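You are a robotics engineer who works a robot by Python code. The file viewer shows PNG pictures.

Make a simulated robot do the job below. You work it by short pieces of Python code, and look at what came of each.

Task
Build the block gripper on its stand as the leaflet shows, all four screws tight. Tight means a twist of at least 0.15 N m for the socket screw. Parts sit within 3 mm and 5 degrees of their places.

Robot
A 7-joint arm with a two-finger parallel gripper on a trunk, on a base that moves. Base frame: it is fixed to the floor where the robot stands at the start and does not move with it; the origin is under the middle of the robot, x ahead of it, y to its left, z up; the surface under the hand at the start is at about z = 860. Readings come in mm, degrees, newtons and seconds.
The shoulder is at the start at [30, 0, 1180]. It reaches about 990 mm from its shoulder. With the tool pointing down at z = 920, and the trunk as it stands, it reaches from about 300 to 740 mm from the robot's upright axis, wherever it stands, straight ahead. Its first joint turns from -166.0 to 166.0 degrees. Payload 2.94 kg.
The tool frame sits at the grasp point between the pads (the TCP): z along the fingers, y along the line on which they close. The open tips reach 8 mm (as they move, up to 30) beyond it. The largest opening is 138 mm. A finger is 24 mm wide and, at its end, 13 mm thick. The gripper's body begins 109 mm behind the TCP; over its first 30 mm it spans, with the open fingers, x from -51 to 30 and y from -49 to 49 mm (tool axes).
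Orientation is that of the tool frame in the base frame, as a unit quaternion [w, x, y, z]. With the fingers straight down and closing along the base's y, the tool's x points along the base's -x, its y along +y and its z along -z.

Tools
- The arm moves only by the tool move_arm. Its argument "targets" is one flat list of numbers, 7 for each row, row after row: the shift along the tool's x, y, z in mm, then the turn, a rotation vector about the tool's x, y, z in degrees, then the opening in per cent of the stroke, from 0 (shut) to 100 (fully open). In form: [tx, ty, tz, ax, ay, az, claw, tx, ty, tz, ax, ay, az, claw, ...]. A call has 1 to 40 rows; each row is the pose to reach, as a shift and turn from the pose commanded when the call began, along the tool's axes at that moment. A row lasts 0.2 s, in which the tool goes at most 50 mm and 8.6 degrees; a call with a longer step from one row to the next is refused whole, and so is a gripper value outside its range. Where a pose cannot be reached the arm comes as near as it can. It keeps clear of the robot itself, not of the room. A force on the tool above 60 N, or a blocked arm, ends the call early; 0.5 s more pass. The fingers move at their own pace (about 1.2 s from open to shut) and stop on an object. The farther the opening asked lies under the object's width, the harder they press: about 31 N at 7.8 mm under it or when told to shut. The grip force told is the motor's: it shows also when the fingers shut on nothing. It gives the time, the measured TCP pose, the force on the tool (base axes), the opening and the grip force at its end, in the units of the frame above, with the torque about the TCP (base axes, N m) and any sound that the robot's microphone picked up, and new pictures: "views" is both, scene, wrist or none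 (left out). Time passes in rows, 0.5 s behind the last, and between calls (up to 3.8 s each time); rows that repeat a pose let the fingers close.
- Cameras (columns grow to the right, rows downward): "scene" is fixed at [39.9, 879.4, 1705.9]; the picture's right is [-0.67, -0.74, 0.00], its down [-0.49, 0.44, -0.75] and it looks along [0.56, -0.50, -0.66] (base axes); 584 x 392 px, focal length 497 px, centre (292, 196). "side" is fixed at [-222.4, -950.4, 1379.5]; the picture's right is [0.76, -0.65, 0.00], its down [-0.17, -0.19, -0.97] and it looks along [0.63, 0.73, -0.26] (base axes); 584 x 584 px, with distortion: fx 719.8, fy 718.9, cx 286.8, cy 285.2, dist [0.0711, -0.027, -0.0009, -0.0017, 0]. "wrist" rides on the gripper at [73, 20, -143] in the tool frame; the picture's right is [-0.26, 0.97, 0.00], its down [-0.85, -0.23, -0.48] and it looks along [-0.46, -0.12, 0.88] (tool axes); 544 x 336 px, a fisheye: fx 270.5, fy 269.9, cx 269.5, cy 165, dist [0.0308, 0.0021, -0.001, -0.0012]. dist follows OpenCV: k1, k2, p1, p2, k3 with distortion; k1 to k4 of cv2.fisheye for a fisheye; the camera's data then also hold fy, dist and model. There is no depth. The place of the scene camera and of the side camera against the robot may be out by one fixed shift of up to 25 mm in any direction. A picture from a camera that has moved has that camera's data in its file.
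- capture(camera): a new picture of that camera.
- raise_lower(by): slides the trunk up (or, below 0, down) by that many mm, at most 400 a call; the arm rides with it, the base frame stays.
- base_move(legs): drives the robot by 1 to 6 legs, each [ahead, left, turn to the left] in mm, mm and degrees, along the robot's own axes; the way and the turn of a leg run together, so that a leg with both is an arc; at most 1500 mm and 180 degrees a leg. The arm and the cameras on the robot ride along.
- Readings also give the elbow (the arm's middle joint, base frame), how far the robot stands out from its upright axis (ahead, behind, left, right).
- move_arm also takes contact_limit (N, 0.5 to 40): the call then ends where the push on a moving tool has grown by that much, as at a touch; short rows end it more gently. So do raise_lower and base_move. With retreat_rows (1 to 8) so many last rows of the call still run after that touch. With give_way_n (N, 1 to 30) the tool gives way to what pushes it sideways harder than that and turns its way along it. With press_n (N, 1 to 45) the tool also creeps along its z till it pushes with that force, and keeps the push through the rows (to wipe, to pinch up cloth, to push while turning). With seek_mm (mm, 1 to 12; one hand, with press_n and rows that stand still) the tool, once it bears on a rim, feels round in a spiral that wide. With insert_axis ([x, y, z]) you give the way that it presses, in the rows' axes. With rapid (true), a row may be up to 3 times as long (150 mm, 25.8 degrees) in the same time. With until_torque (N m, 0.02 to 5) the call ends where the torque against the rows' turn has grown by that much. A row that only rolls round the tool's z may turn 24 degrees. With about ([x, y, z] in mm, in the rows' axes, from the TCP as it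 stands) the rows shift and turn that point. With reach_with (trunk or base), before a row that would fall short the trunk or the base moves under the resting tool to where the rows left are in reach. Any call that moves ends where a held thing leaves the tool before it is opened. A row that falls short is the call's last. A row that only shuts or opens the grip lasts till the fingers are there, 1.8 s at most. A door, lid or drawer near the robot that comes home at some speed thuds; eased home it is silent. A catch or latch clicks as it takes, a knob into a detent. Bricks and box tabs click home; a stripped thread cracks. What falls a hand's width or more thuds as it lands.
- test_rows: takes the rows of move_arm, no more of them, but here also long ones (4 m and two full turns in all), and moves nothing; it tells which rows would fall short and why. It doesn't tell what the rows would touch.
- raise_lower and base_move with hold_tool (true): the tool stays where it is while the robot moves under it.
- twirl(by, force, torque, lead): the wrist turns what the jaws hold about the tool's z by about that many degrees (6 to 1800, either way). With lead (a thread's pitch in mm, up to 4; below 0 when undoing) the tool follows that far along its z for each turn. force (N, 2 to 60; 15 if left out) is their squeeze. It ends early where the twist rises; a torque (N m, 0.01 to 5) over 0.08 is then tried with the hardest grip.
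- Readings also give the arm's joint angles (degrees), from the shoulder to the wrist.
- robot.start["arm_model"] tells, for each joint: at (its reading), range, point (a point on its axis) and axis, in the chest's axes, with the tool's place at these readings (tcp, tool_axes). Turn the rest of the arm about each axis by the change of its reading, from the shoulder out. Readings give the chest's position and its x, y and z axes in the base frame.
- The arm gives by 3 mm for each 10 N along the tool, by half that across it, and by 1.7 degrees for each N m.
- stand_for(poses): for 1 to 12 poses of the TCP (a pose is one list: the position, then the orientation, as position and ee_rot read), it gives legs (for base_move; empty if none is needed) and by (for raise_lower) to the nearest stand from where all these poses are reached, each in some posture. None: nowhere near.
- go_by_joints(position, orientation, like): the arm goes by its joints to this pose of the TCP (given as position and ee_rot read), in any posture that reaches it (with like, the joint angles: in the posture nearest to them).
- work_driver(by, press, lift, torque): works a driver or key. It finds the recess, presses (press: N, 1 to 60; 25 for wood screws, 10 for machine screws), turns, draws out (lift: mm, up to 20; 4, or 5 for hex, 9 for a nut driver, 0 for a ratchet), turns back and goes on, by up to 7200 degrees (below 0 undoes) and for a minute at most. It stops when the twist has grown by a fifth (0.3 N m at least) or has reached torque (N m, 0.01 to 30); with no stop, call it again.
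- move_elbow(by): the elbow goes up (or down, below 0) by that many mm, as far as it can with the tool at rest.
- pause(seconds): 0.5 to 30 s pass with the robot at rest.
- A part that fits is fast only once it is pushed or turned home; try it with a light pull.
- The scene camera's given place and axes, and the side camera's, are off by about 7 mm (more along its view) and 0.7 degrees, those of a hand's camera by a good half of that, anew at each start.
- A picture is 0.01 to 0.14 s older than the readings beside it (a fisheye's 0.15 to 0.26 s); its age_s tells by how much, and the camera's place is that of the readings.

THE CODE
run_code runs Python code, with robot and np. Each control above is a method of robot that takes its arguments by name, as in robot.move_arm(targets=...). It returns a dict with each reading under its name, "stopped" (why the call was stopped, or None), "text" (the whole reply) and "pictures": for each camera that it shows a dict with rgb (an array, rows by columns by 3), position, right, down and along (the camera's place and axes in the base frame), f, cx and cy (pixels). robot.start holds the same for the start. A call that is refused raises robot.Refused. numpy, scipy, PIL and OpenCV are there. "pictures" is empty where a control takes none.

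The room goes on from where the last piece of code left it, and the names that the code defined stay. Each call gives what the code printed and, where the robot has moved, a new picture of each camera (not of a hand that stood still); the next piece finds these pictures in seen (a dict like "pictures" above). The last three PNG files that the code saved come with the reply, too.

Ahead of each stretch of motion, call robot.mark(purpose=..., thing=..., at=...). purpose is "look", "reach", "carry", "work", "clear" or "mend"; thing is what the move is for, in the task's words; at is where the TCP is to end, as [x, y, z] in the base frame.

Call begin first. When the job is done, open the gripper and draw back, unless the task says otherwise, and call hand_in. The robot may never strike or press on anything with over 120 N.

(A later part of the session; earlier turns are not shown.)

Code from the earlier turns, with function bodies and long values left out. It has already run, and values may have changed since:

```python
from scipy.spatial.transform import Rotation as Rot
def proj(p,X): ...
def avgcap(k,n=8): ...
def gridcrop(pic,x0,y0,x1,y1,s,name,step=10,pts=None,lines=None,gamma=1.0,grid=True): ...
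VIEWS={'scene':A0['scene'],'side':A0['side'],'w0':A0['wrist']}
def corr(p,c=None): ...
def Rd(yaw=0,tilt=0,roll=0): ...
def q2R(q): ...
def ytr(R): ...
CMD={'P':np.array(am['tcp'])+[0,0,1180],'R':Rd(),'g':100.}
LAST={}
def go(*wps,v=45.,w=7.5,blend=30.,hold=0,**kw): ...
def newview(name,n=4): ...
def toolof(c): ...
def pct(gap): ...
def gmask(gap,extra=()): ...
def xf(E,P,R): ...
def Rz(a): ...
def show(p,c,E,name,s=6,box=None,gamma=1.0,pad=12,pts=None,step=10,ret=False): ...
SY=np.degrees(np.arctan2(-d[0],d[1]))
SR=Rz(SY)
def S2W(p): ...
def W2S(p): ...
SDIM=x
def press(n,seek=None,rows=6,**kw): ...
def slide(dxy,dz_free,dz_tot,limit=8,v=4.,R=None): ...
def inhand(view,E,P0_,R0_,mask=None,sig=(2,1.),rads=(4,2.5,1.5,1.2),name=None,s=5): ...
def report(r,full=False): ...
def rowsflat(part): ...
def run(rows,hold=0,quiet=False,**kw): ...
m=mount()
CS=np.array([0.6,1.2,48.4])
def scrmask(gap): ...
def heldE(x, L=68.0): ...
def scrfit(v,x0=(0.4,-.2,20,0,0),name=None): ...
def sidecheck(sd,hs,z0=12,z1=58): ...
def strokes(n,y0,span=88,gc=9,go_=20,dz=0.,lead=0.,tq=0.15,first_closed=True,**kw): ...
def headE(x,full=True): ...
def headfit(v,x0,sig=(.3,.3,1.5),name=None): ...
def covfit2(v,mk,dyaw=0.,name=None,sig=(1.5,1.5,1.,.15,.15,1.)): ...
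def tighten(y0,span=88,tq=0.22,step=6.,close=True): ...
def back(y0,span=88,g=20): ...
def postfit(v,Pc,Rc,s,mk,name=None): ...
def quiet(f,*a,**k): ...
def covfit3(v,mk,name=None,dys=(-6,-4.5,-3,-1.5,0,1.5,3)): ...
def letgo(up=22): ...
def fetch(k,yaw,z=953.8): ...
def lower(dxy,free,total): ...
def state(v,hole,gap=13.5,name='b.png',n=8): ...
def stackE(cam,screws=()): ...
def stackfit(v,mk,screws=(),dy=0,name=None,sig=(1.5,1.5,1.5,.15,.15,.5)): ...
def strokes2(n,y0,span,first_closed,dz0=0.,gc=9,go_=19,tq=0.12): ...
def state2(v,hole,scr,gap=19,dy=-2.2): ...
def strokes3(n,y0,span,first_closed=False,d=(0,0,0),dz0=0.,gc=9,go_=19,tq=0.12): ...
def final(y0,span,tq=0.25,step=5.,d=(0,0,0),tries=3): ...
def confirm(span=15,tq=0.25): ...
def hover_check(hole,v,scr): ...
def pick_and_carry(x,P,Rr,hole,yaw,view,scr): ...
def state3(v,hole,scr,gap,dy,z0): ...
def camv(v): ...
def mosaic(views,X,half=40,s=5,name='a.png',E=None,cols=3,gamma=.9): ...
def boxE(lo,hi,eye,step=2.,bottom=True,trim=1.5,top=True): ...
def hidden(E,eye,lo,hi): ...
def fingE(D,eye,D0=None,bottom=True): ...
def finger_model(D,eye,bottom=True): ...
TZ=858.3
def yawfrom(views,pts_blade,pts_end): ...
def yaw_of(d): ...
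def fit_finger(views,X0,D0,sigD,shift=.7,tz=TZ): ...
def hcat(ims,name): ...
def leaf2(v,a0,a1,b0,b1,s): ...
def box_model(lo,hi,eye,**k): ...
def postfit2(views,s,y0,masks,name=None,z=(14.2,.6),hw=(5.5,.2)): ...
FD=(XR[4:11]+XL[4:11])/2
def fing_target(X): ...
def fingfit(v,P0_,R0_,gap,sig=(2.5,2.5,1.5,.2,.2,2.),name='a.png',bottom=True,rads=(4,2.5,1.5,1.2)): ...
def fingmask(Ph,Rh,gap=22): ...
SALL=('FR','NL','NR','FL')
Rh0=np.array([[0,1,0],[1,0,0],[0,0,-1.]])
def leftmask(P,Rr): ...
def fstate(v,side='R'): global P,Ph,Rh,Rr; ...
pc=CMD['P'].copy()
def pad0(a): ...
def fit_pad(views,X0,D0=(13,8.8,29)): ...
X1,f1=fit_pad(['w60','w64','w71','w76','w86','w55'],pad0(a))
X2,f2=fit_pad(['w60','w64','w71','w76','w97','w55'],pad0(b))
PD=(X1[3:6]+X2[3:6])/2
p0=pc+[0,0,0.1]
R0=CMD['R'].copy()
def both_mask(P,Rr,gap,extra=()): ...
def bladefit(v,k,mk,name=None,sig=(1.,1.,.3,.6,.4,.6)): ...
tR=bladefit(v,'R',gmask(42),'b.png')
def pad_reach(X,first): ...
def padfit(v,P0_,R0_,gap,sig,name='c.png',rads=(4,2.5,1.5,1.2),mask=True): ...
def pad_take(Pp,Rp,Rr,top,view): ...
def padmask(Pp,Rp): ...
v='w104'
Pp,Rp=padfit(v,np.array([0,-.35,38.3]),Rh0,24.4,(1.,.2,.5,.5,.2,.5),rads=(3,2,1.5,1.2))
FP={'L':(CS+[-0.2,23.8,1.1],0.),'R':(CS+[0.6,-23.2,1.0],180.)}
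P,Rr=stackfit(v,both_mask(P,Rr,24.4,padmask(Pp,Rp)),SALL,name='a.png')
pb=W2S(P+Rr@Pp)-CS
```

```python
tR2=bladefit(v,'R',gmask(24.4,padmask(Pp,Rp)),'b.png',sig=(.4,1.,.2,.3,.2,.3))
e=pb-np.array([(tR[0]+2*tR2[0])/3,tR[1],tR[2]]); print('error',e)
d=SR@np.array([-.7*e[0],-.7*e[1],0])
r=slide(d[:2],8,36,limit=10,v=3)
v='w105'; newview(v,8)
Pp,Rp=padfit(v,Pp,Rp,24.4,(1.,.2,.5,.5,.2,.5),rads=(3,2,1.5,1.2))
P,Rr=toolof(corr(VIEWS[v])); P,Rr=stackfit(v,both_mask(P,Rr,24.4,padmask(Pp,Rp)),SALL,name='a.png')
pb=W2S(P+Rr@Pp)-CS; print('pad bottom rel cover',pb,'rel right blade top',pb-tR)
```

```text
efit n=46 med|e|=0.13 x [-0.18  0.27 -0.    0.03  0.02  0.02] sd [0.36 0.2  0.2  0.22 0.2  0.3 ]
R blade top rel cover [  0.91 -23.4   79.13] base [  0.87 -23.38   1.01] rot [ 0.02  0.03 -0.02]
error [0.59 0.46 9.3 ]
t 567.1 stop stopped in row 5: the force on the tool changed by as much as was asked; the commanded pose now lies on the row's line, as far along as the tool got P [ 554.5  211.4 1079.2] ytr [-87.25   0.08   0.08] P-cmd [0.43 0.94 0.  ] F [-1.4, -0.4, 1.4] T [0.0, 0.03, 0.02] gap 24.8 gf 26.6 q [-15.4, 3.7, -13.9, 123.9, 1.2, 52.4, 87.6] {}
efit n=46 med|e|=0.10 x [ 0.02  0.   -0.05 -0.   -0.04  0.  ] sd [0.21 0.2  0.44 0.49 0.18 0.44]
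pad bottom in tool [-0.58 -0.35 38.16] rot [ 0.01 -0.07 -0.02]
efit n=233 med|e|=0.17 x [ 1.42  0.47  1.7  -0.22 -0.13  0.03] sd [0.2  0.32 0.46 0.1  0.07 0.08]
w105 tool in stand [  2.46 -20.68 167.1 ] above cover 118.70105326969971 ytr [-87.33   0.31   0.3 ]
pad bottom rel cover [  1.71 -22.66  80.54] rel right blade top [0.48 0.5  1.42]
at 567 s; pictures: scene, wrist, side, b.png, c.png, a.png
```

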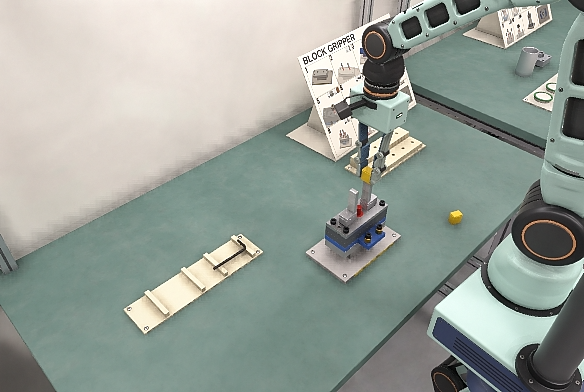

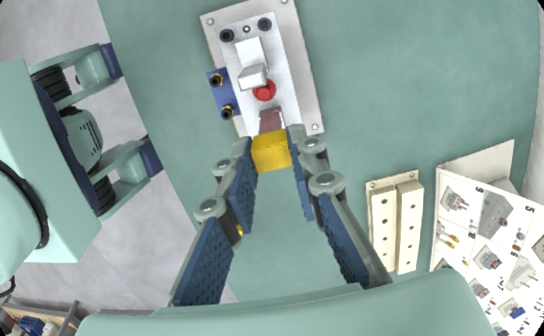

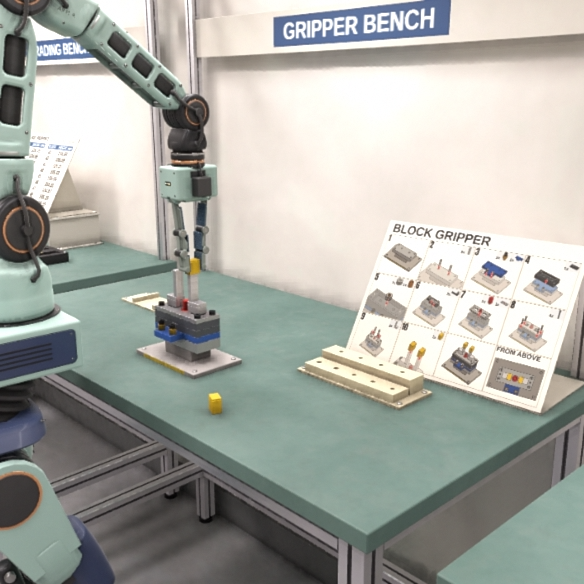

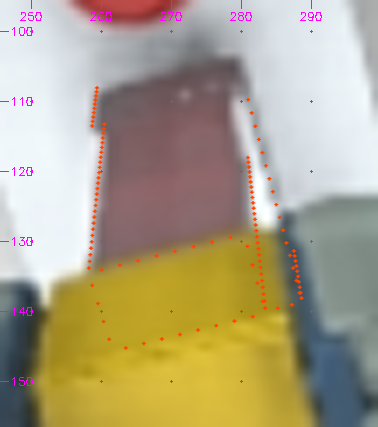

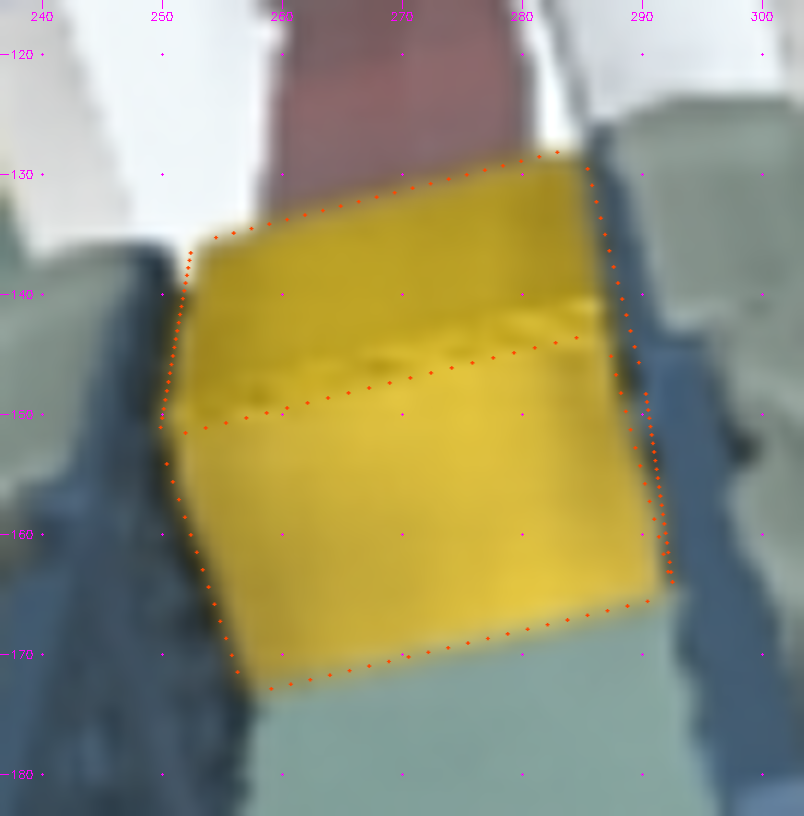

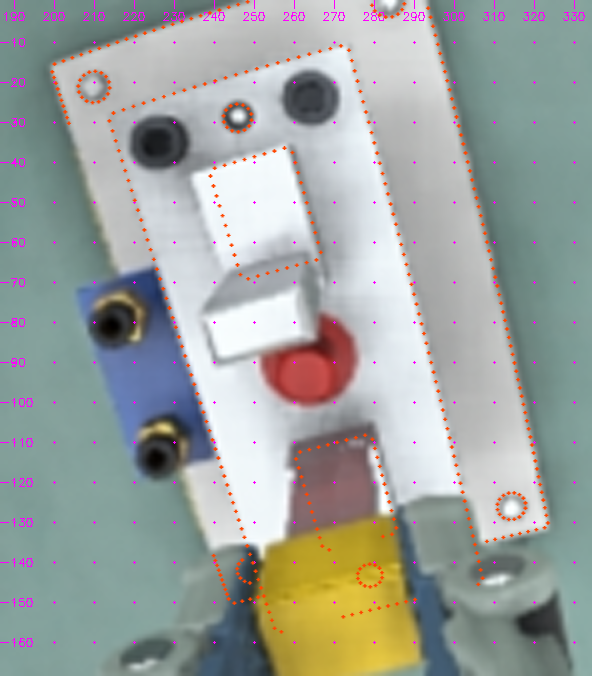

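```python
sd=avgcap('side',24); sc=avgcap('scene',24); VIEWS['sd1']=sd; VIEWS['sc1']=sc
bt=S2W(CS+[0.9,-23.3,79.1])
def fixedfit(vn,bt,name,zrel=0.5):
    p=VIEWS[vn]; c=corr(p); eye=SR.T@(c['position']-bt)
    fb=box_model([-FD[0],-FD[1],-45],[FD[0],FD[1],-6],eye,step=1.,bottom=False,top=False)
    E0=boxE([-PD[0],-PD[1],0],PD,eye,step=1.); 
    return c,eye,fb,E0
for vn,nm in (('sd1','a.png'),('sc1','b.png')):
    c,eye,fb,E0=fixedfit(vn,bt,nm)
    E=np.vstack([fb([-FD[0],-FD[1],-45],[FD[0],FD[1],-3]),E0]); uv=proj(c,bt)[0]
    show(VIEWS[vn],c,xf(E,bt,SR),nm,s=22,box=(uv[0]-16,uv[1]-19,uv[0]+16,uv[1]+24),step=5)
    gridcrop(VIEWS[vn],uv[0]-16,uv[1]-19,uv[0]+16,uv[1]+24,22,'c.png',step=5) if vn=='sd1' else None
```

```text
at 567 s; pictures: a.png, c.png, b.png
```

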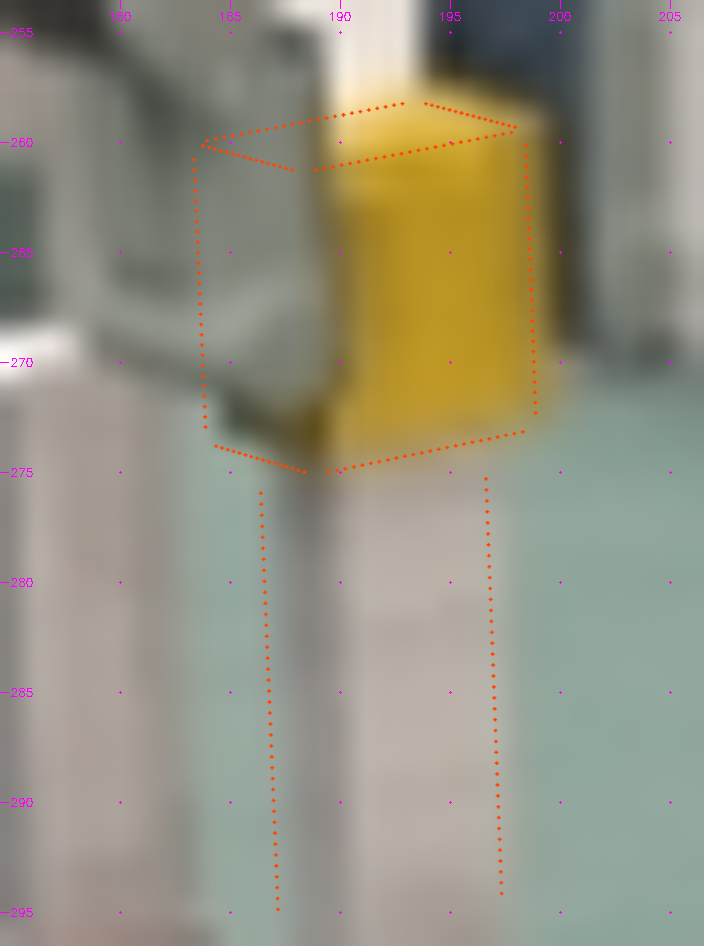

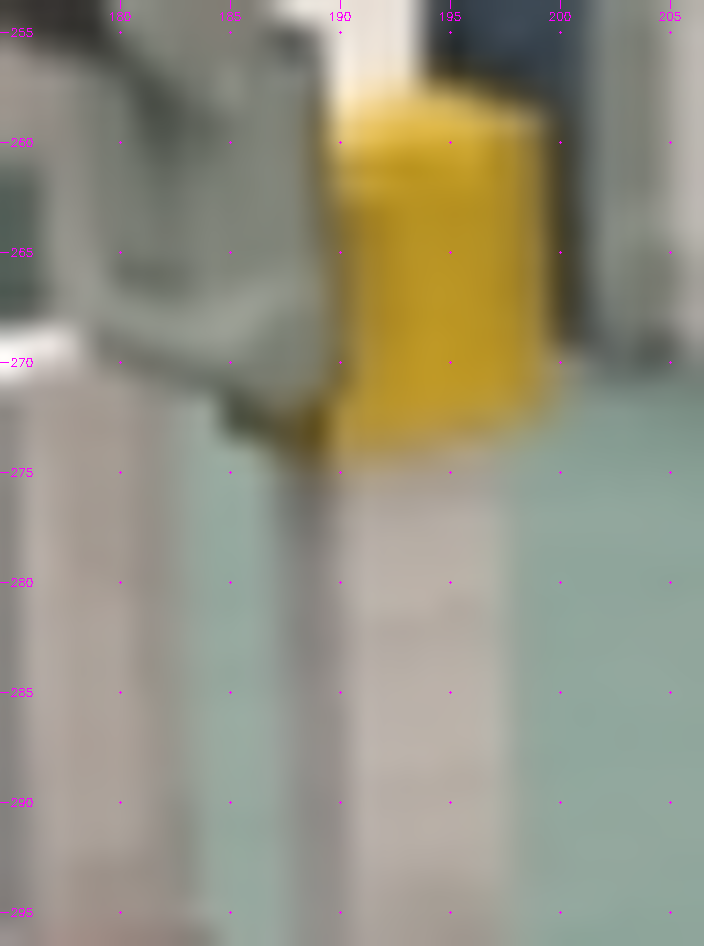

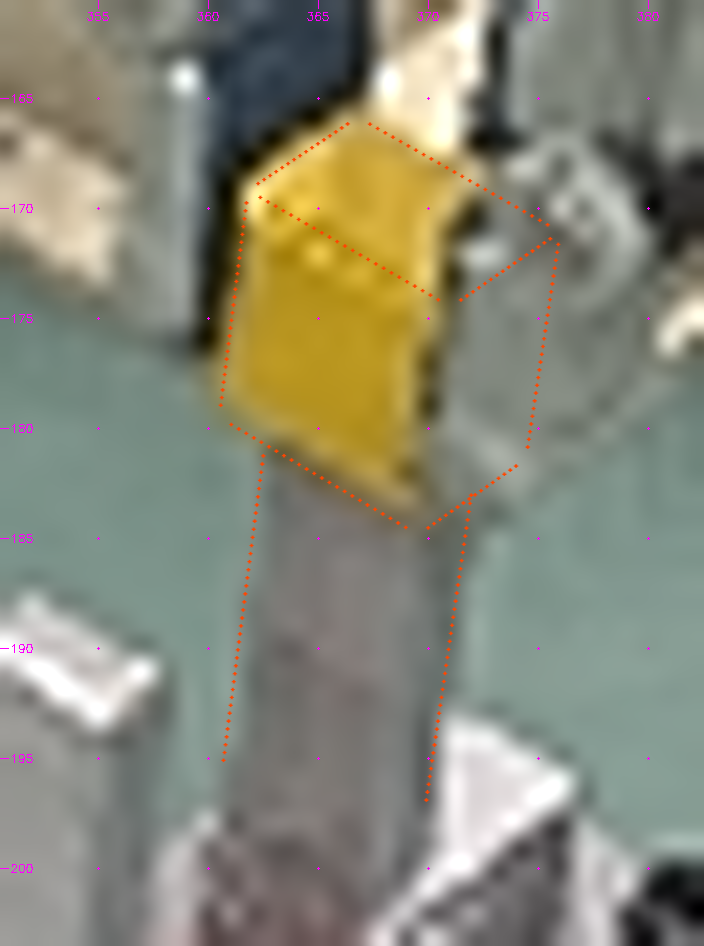

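```python
p=CMD['P']+SR@np.array([-0.75,-0.6,0])
r=run([(CMD['P']+[0,0,0.8],CMD['R'],CMD['g']),(p+[0,0,1.2],CMD['R'],CMD['g'])]+[(p+[0,0,-z],CMD['R'],CMD['g']) for z in (-0.6,0.4,1.6,3,5,8,11,14,17,20,22.5,24.5,26.5,28)],contact_limit=10)
v='w106'; newview(v,8)
Pp,Rp=padfit(v,Pp,Rp,24.4,(1.,.2,.5,.5,.2,.5),rads=(3,2,1.5,1.2))
P,Rr=toolof(corr(VIEWS[v])); P,Rr=stackfit(v,both_mask(P,Rr,24.4,padmask(Pp,Rp)),SALL,name='a.png')
pb=W2S(P+Rr@Pp)-CS; print('pad bottom rel cover',pb,'rel right blade top',pb-tR)
```

```text
t 569.3 stop stopped in row 8: the force on the tool changed by as much as was asked; the commanded pose now lies on the row's line, as far along as the tool got P [ 554.1  209.9 1078.8] ytr [-87.25   0.09   0.24] P-cmd [0.75 0.07 0.  ] F [-0.4, -0.4, 1.1] T [0.01, 0.04, -0.02] gap 24.8 gf 26.2 q [-15.2, 3.7, -13.9, 124.0, 1.2, 52.3, 87.3] {}
efit n=46 med|e|=0.08 x [-0.02  0.   -0.02  0.01 -0.04 -0.03] sd [0.21 0.2  0.44 0.49 0.18 0.44]
pad bottom in tool [-0.59 -0.35 38.14] rot [ 0.02 -0.11 -0.05]
efit n=229 med|e|=0.18 x [ 1.77  0.85  1.93 -0.25 -0.1   0.02] sd [0.2  0.31 0.46 0.1  0.07 0.08]
w106 tool in stand [  2.16 -22.16 166.85] above cover 118.45224101276901 ytr [-87.38   0.3    0.33]
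pad bottom rel cover [  1.43 -24.15  80.31] rel right blade top [ 0.2  -0.99  1.19]
at 569 s; pictures: scene, wrist, side, c.png, a.png
```

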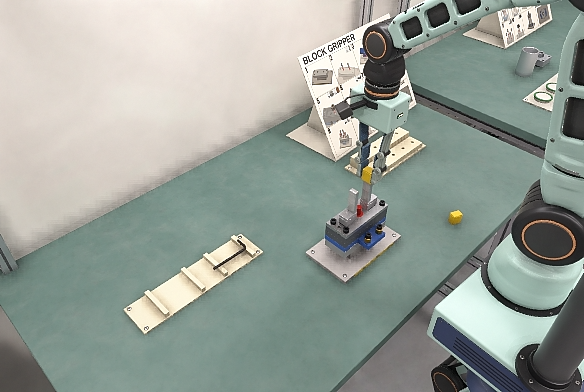

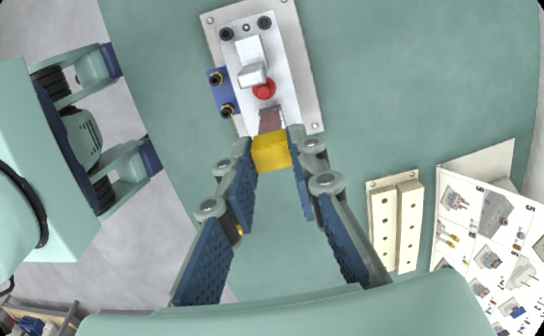

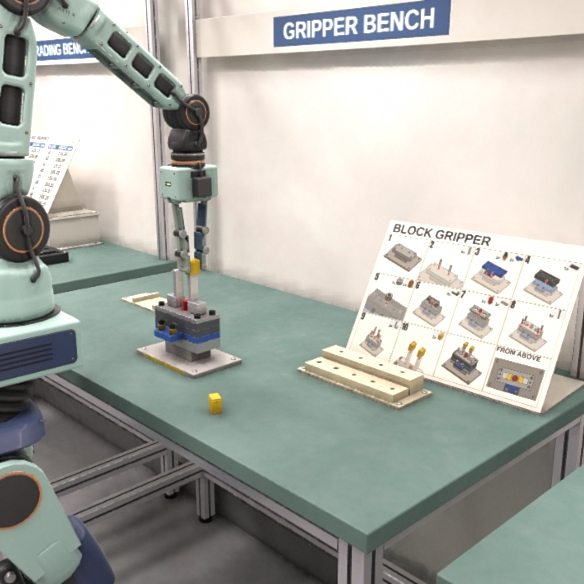

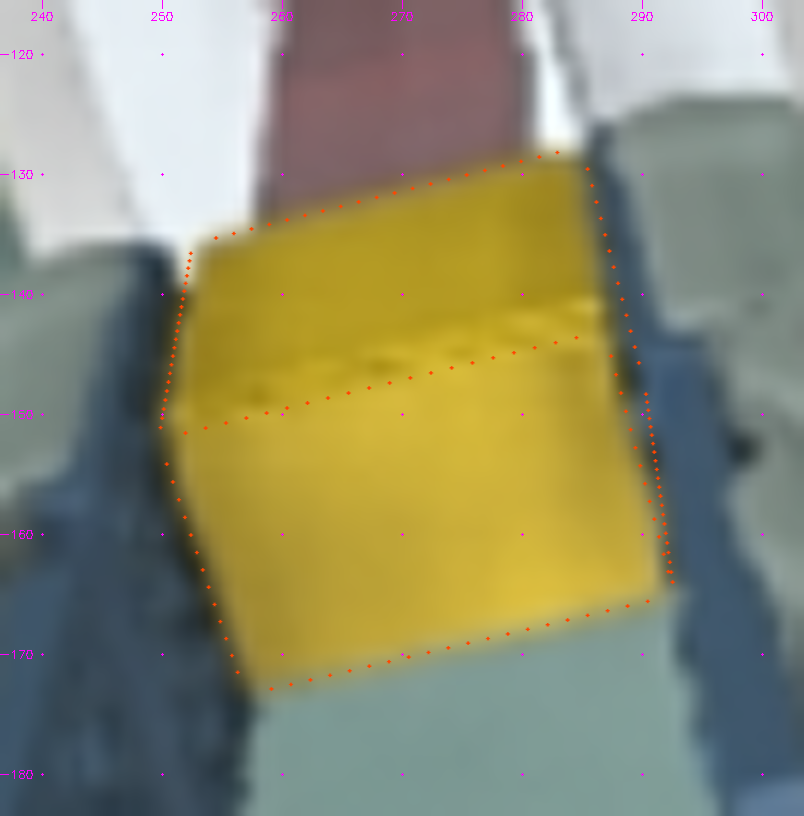

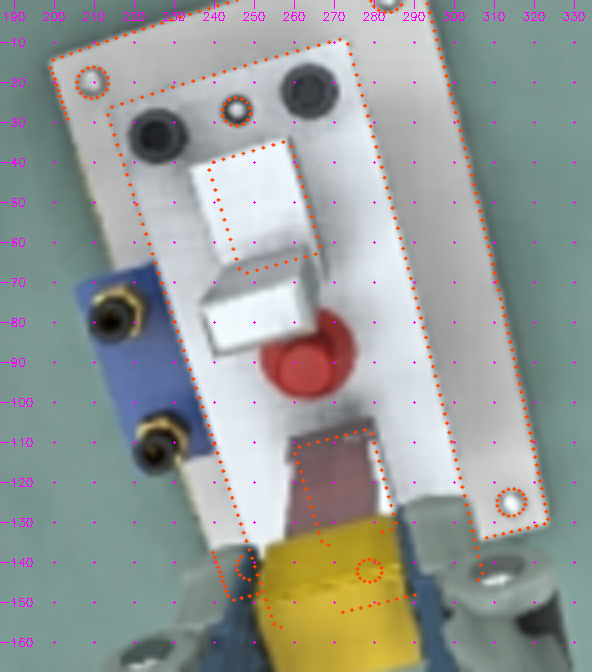

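```python
robot.mark(purpose='work',thing='yellow pad',at=list(CMD['P']-[0,0,24]))
CMD['P']=CMD['P'].copy()
r=robot.move_arm(targets=rowsflat([(CMD['P']+[-0.25,0.35,0.4],CMD['R'],CMD['g'])])); CMD['P']=CMD['P']+[-0.25,0.35,0.4]; report(r)
r=press(12,seek=2.5,rows=4)
v='w107'; newview(v,8)
Pp,Rp=padfit(v,Pp,Rp,24.4,(1.,.2,1.,.5,.2,.5),rads=(3,2,1.5,1.2))
P,Rr=toolof(corr(VIEWS[v])); P,Rr=stackfit(v,both_mask(P,Rr,24.4,padmask(Pp,Rp)),SALL,name='a.png')
pb=W2S(P+Rr@Pp)-CS; print('pad bottom rel cover',pb,'rel right blade top',pb-tR)
sd=avgcap('side',12); gridcrop(sd,160,245,220,325,10,'b.png',step=5)
```

```text
t 569.6 stop None P [ 554.1  209.9 1078.8] ytr [-87.25   0.08   0.08] P-cmd [ 1.   -0.28 -0.4 ] F [0.1, 0.2, 0.0] T [-0.02, 0.03, -0.01] gap 24.8 gf 27.0 q [-15.2, 3.7, -13.9, 124.0, 1.2, 52.3, 87.3] {}
t 573.3 stop stopped in row 4: it sank and bears again, or is held from two sides; the commanded pose is now the measured one P [ 554.4  209.4 1056.1] ytr [-87.49  -0.09  -0.4 ] P-cmd [0. 0. 0.] F [0.3, -0.3, 0.8] T [0.01, 0.05, 0.01] gap 24.8 gf 26.5 q [-14.8, 6.6, -13.8, 125.2, 2.2, 49.0, 86.4] {'mean force': [-0.58, 0.12, 5.31], 'the tool went since the first touch': [0.7, 0.1, -23.6]}
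efit n=46 med|e|=0.10 x [-0.04  0.    0.   -0.01 -0.04  0.02] sd [0.32 0.2  0.7  0.49 0.18 0.44]
pad bottom in tool [-0.63 -0.35 38.14] rot [ 0.01 -0.15 -0.03]
efit n=213 med|e|=0.19 x [ 1.45  2.47  1.44 -0.22 -0.12 -0.03] sd [0.17 0.26 0.47 0.11 0.07 0.08]
w107 tool in stand [  2.74 -22.05 143.2 ] above cover 94.80289281711723 ytr [-87.37   0.26  -0.31]
pad bottom rel cover [  1.59 -24.06  56.66] rel right blade top [  0.36  -0.9  -22.46]
at 573 s; pictures: scene, wrist, side, c.png, a.png, b.png
```

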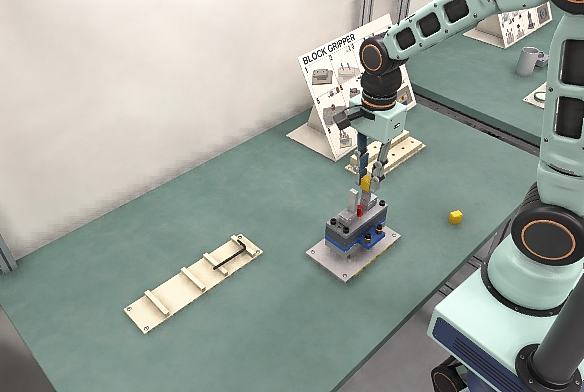

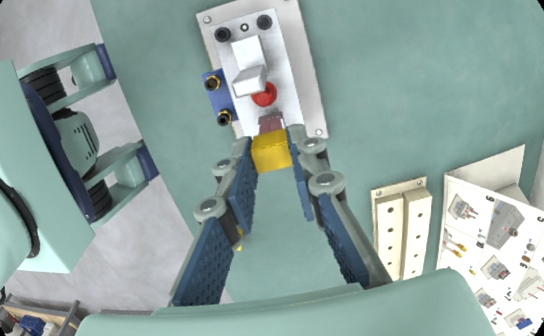

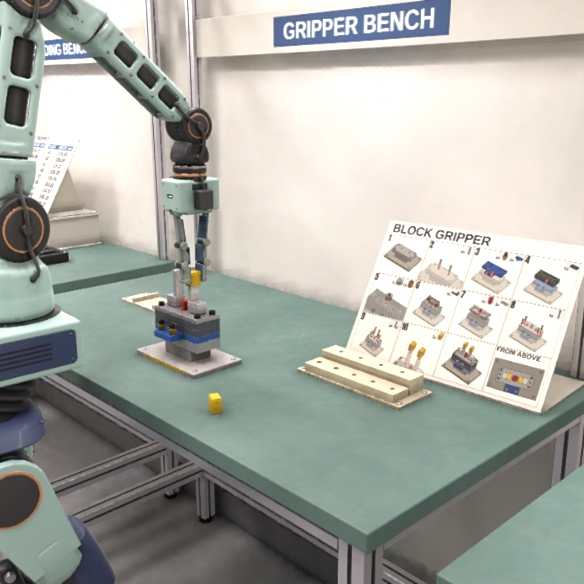

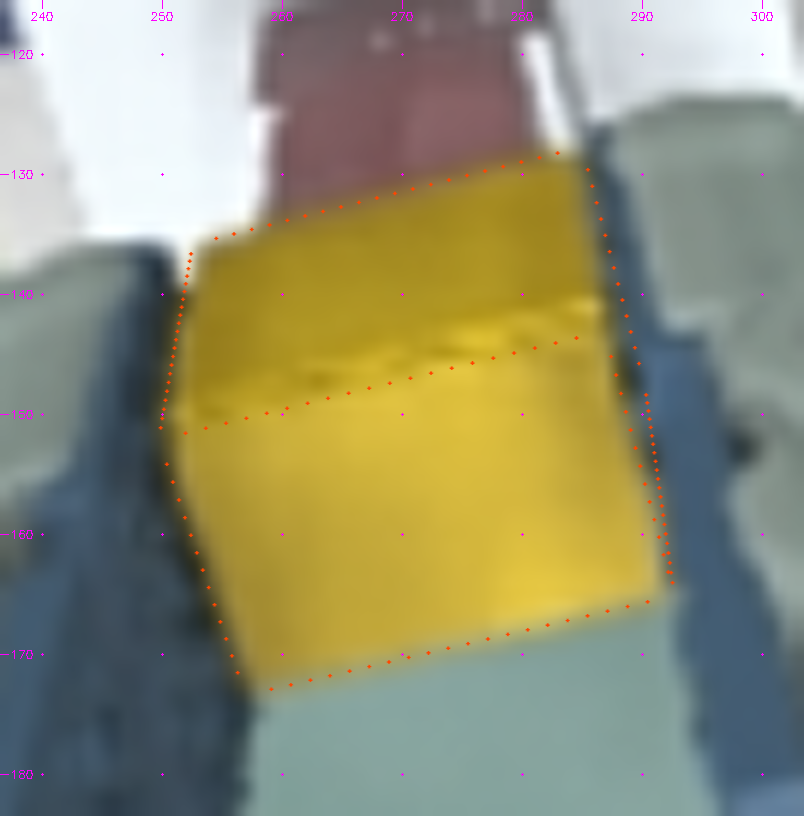

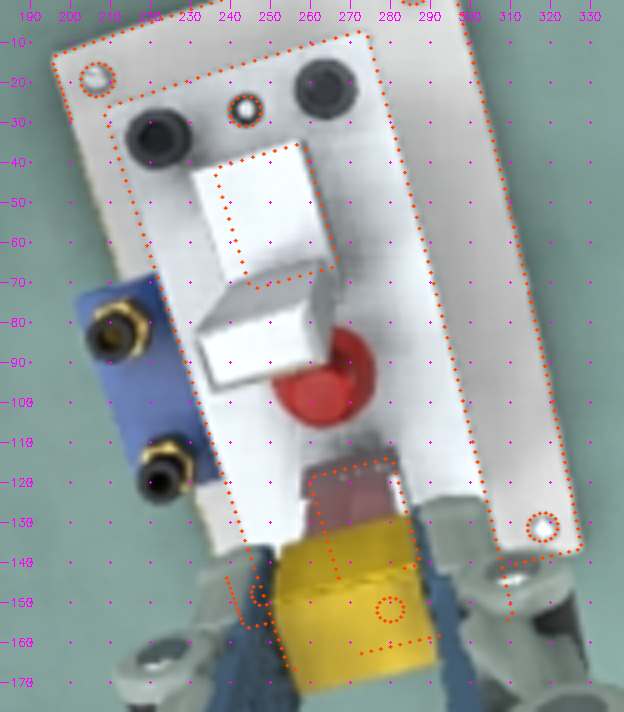

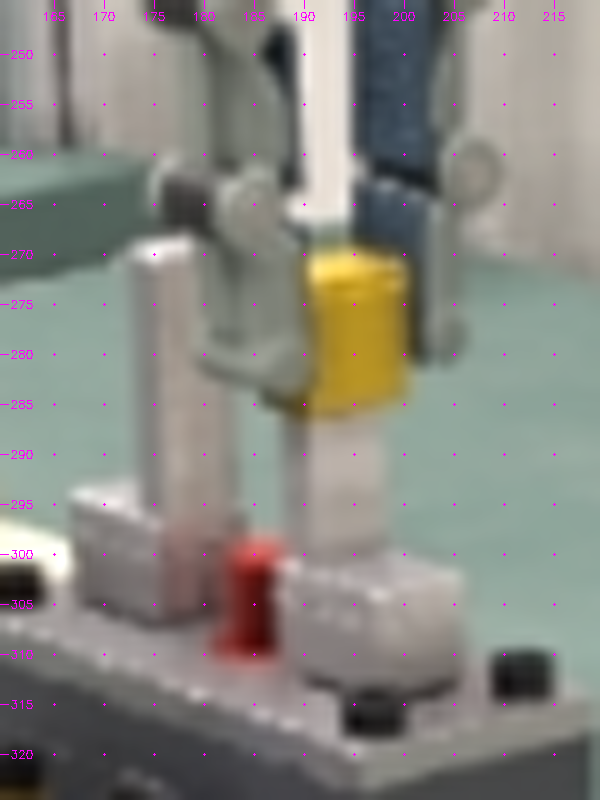

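```python
CMD['R']=q2R(LAST['r']['ee_rot']); pc=CMD['P'].copy()
r=run([(pc+[0,0,-z],CMD['R'],CMD['g']) for z in (1.5,3,4.5,6,7)],hold=2); print(r.get('mean force'))
z1=r['position'][2]
r=run([(np.array([pc[0],pc[1],z1])+[0,0,z],CMD['R'],CMD['g']) for z in (-3,-0.5,1,2)],hold=2); print(r.get('mean force'))
```

```text
t 574.7 stop None P [ 554.6  209.8 1055.8] ytr [-87.49  -0.01  -0.49] P-cmd [0.2 0.4 6.7] F [-1.9, -1.3, 18.1] T [-0.01, 0.16, -0.01] gap 24.8 gf 26.9 q [-14.9, 6.9, -13.7, 125.0, 2.2, 48.9, 86.5] {'mean force': [-2.82, -0.23, 17.78]}
[-2.82, -0.23, 17.78]
t 576.0 stop None P [ 555.5  209.8 1057.2] ytr [-87.49  -0.01  -0.49] P-cmd [ 1.1  0.4 -0.6] F [0.2, 0.6, 0.4] T [0.02, 0.0, 0.02] gap 24.8 gf 26.8 q [-14.9, 6.5, -13.7, 125.2, 2.0, 49.1, 86.6] {'mean force': [-0.09, -0.15, 0.01]}
[-0.09, -0.15, 0.01]
at 576 s; pictures: scene, wrist, side
```

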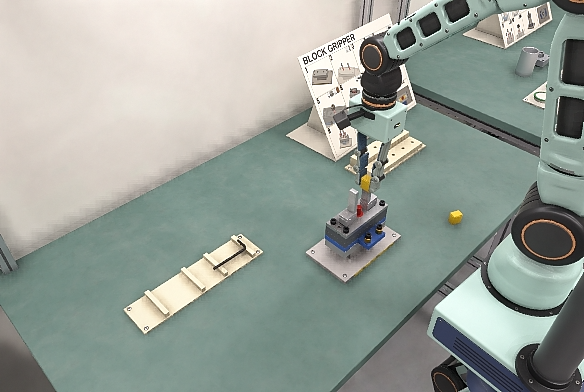

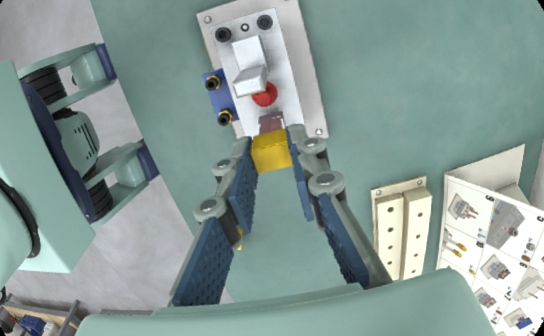

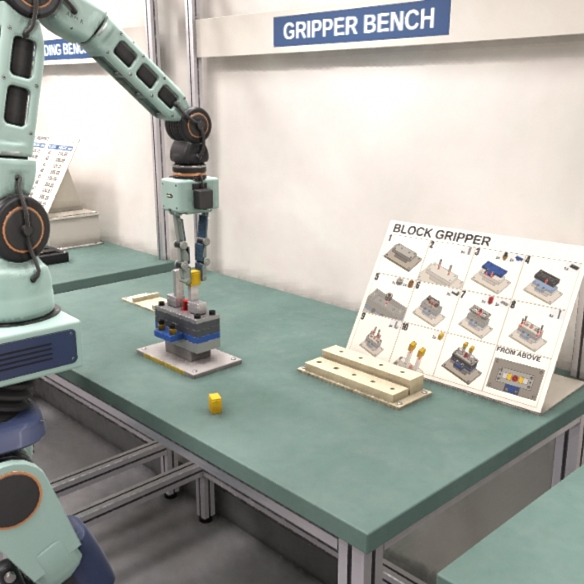

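```python
print(SDIM)
S=8; imA=leaf2('w86',205,315,0,95,S); imB=leaf2('wL1',205,315,0,95,S)
def gridimg(im,name,box,s=2):
    x0,y0,x1,y1=box; gridcrop(im,x0,y0,x1,y1,s,name,step=25)
gridimg(imA,'a.png',(130,40,830,710),2)
imC=leaf2('wL2',105,215,0,95,S); gridimg(imC,'b.png',(0,40,800,740),1.5)
```

```text
[ 28.68  70.53  59.66  99.69 -47.12]
at 576 s; pictures: a.png, b.png
```

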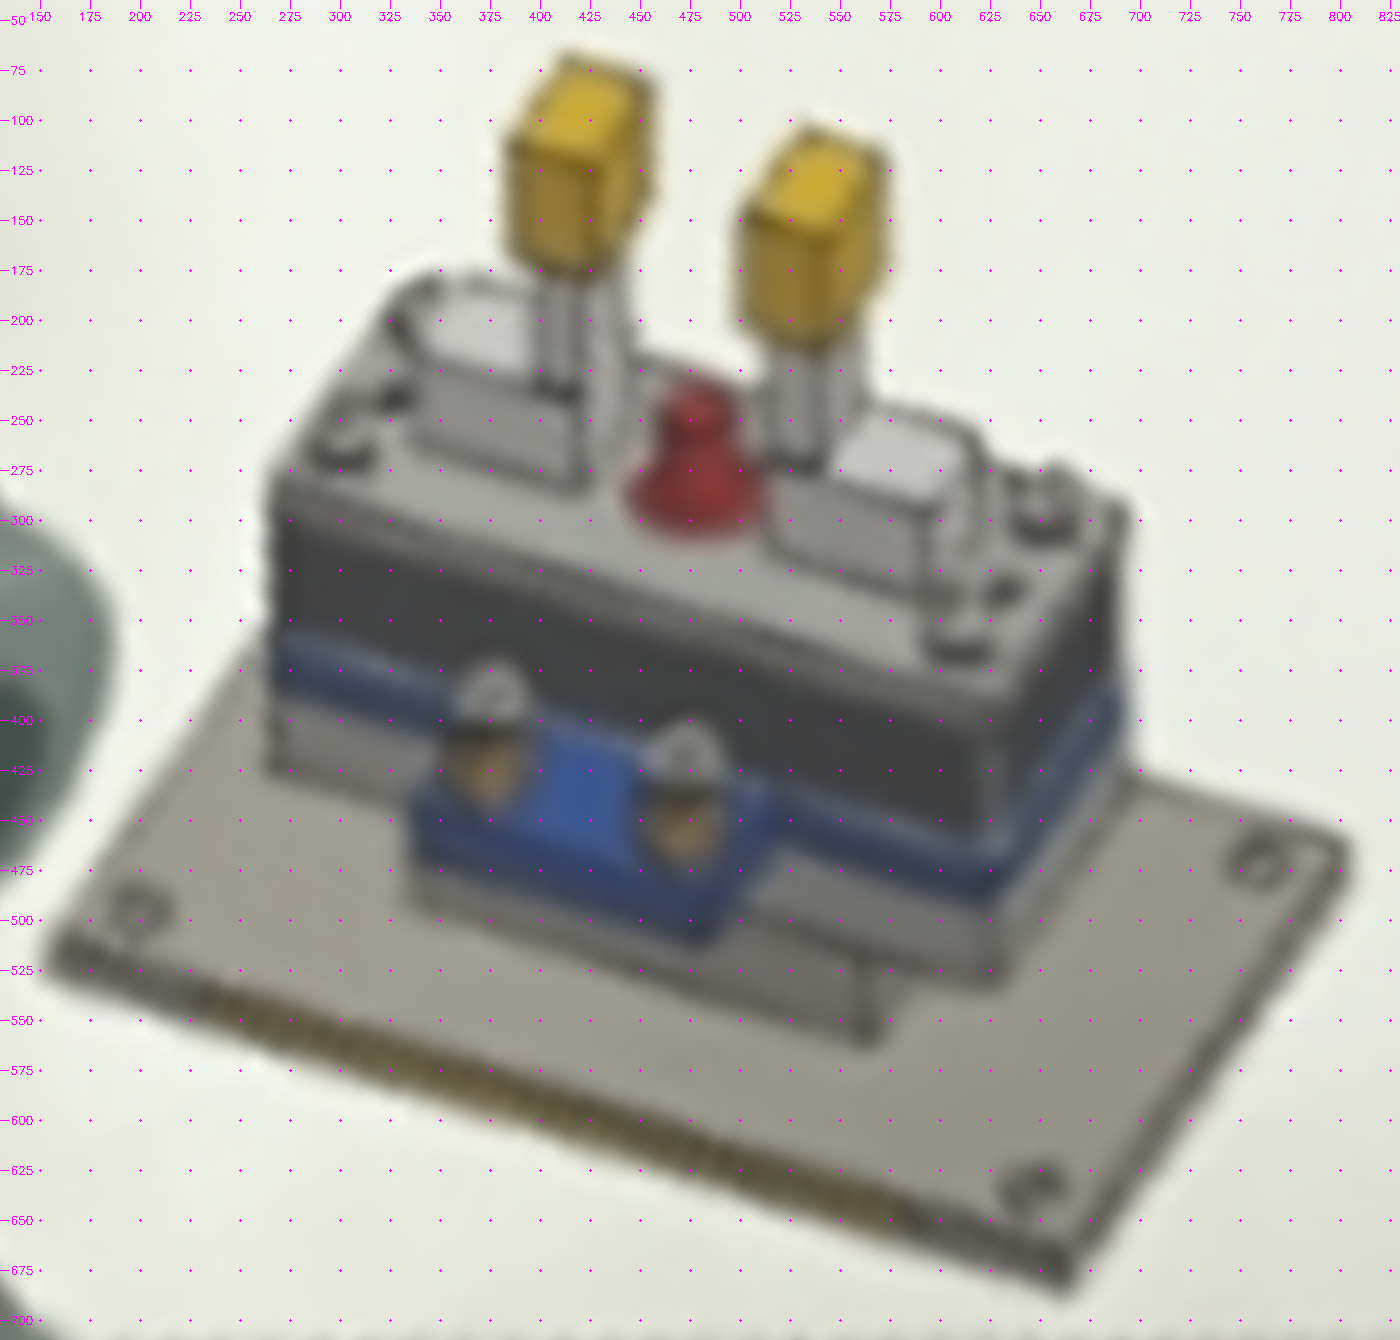

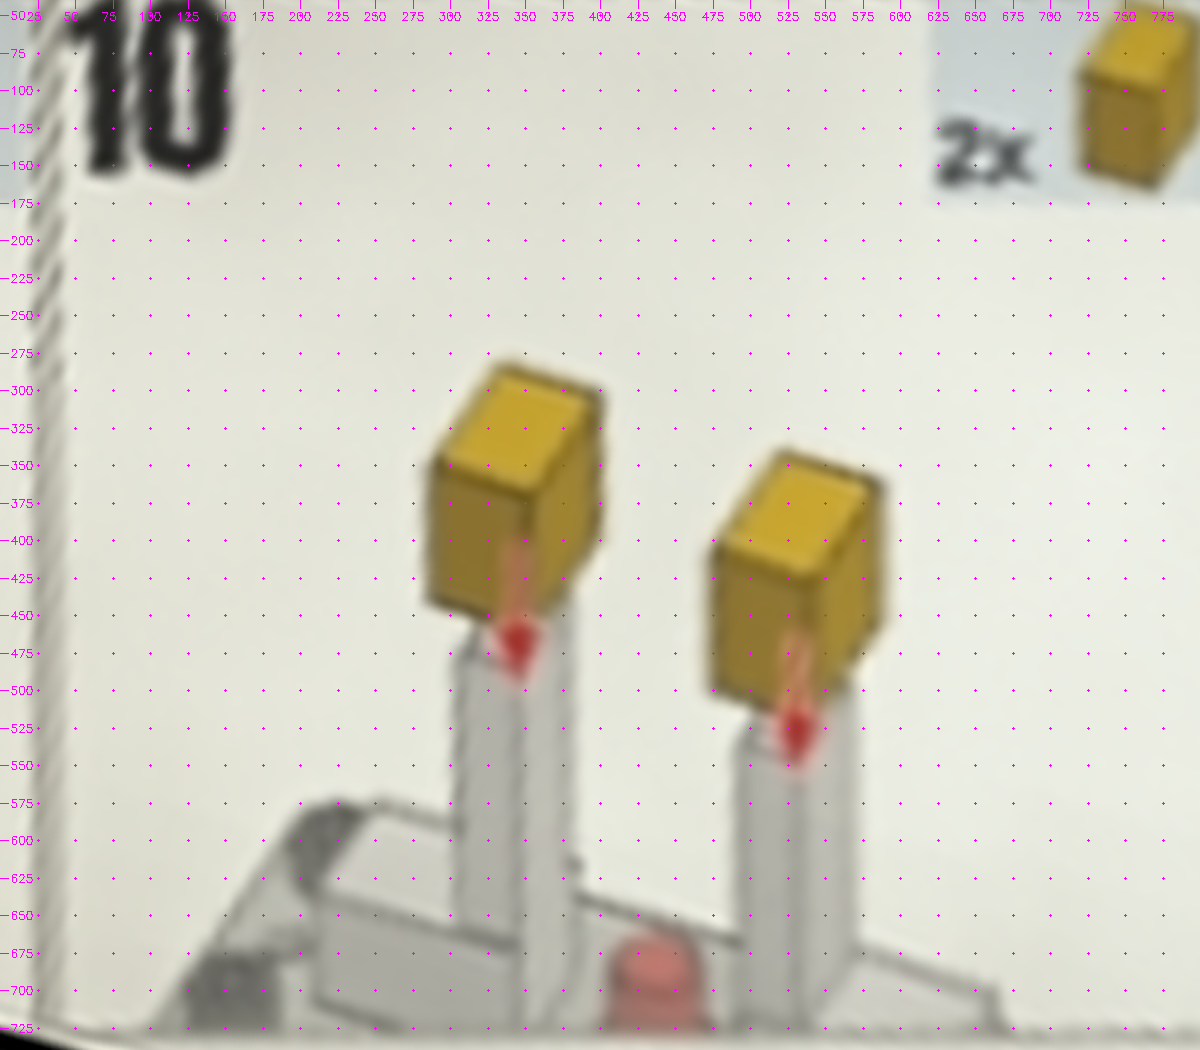

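```python
p=np.array([pc[0],pc[1],z1])+[-0.3,0,0]
r=run([(p+[0,0,-z],CMD['R'],CMD['g']) for z in (0,2.5,5,7.5,9.5)],hold=2); print(r.get('mean force'),r.get('heard'))
v='w108'; newview(v,6)
Pp,Rp=padfit(v,Pp,Rp,24.4,(1.,.2,1.,.5,.2,.5),rads=(3,2,1.5,1.2))
P,Rr=toolof(corr(VIEWS[v])); P,Rr=stackfit(v,both_mask(P,Rr,24.4,padmask(Pp,Rp)),SALL)
pb=W2S(P+Rr@Pp)-CS; print('pad bottom rel cover',pb)
tL3=bladefit(v,'L',gmask(24.4,padmask(Pp,Rp)),'b.png',sig=(1,1,1.5,.6,.4,.6))
```

```text
t 577.5 stop None P [ 555.9  209.7 1056.6] ytr [-87.49  -0.09  -0.4 ] P-cmd [ 1.8  0.3 10.3] F [-2.9, -0.3, 26.1] T [0.01, 0.19, 0.0] gap 24.8 gf 26.3 q [-14.8, 7.0, -13.7, 125.0, 2.2, 48.8, 86.4] {'mean force': [-2.76, -0.42, 25.73]}
[-2.76, -0.42, 25.73] None
efit n=46 med|e|=0.11 x [-0.01 -0.    0.01 -0.02 -0.04  0.05] sd [0.33 0.2  0.7  0.49 0.19 0.44]
pad bottom in tool [-0.65 -0.35 38.16] rot [-0.02 -0.2   0.02]
efit n=210 med|e|=0.20 x [ 0.39  0.96  1.52 -0.29 -0.09 -0.02] sd [0.17 0.28 0.48 0.11 0.07 0.08]
w108 tool in stand [  2.91 -21.94 142.68] above cover 94.27666050831314 ytr [-87.39   0.21  -0.23]
pad bottom rel cover [  1.81 -23.93  56.12]
efit n=134 med|e|=0.26 x [-0.58  0.03  0.46  0.14 -0.19 -0.46] sd [0.15 0.16 0.94 0.17 0.21 0.38]
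L blade top rel cover [ 0.02 23.48 78.77] base [-0.17 23.22  0.64] rot [-0.19  0.14  0.46]
at 578 s; pictures: scene, wrist, side, c.png, b.png
```

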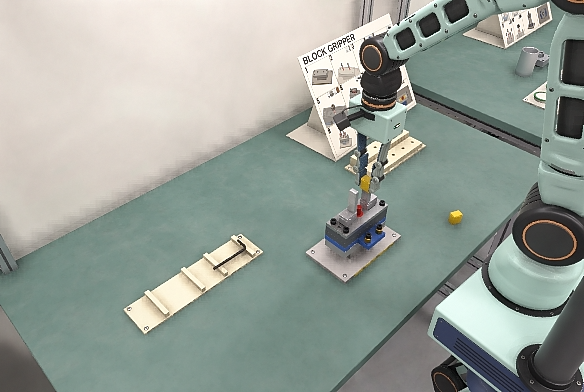

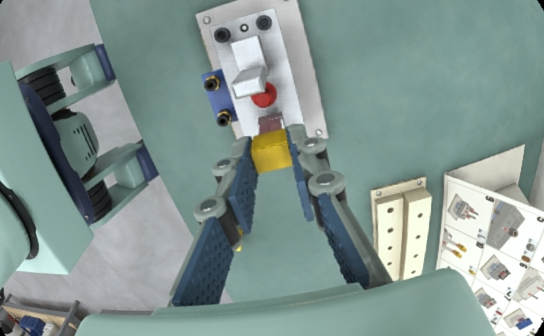

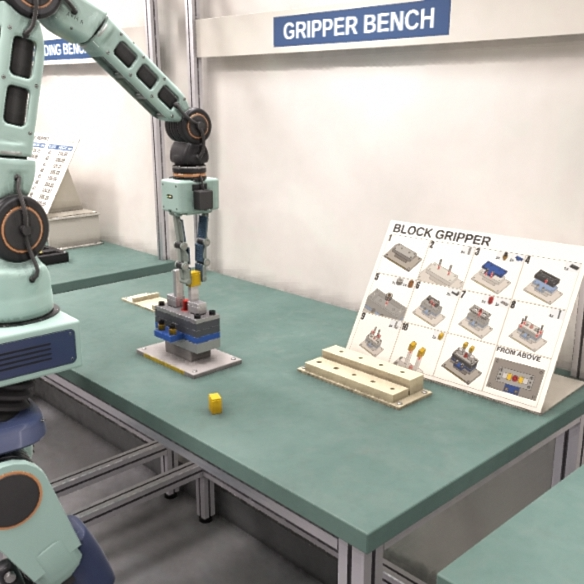

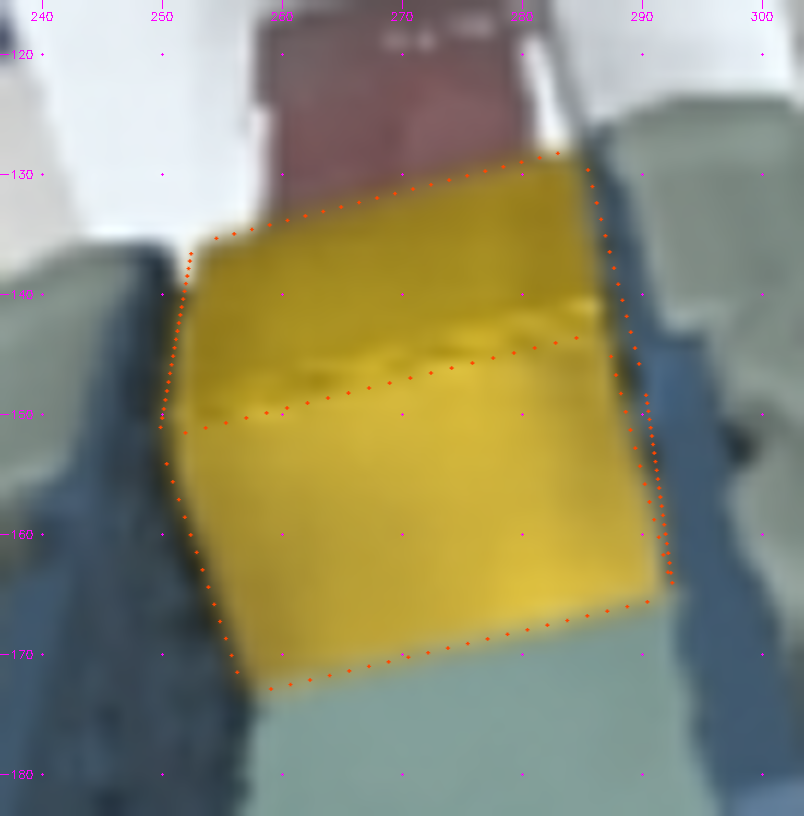

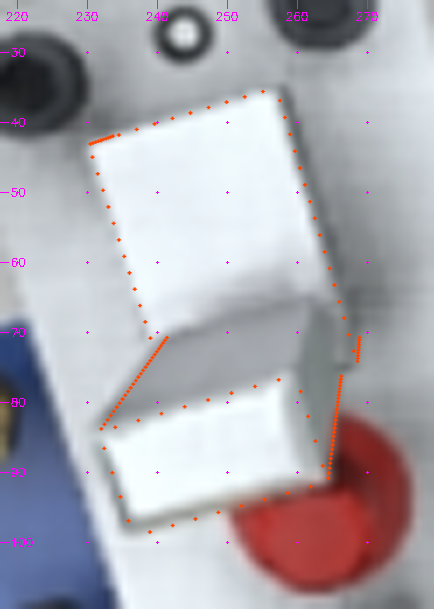

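```python
R0=CMD['R'].copy(); p0=p+[0.4,0,0]
robot.mark(purpose='clear',thing='yellow pad',at=list(p0+[0,0,34]))
r=run([(p0+[0,0,-4],R0,CMD['g']),(p0+[0,0,-0.6],R0,CMD['g']),(p0+[0,0,-0.4],R0,pct(29)),(p0,R0,pct(36)),(p0+[0,0,4],R0,pct(39)),(p0+[0,0,16],R0,pct(40)),(p0+[0,0,32],Rd(ytr(R0)[0]),pct(40))],quiet=True)
tg=np.array([X2[0],X2[1],TZ+38.6]); print(robot.test_rows(targets=rowsflat([(tg+[0,0,60],Rd(X2[2]-90),30.),(tg,Rd(X2[2]-90),30.)]))['text'][:300])
r=pad_reach(X2,np.array([-14,-45,8.]))
v='w109'; newview(v,8); P,Rr=toolof(corr(VIEWS[v])); print(P)
Pp,Rp=padfit(v,Rr.T@(np.array([X2[0],X2[1],TZ])-P),Rr.T@Rz(X2[2]),40,(2.5,2.5,1.,.15,.15,2.))
```

```text
every row is in reach
t 582.8 stop None P [445.8 -11.9 896.4] ytr [-19.11  -0.34  -0.06] P-cmd [ 0.35  0.93 -0.5 ] F [0.6, -0.6, 0.1] T [-0.02, -0.01, 0.0] gap 39.1 gf 0.1 q [26.2, 26.5, -15.4, 136.2, 20.3, 19.4, -40.8] {'mean force': [0.09, 0.0, -0.42]}
[445.15 -13.69 896.61]
efit n=142 med|e|=0.18 x [ 0.22 -0.59  0.44  0.09 -0.03  1.53] sd [0.23 0.1  0.52 0.14 0.14 0.47]
pad bottom in tool [ 0.06  0.34 38.75] rot [ 0.08 -0.27  1.76]
at 583 s; pictures: scene, wrist, side, c.png
```

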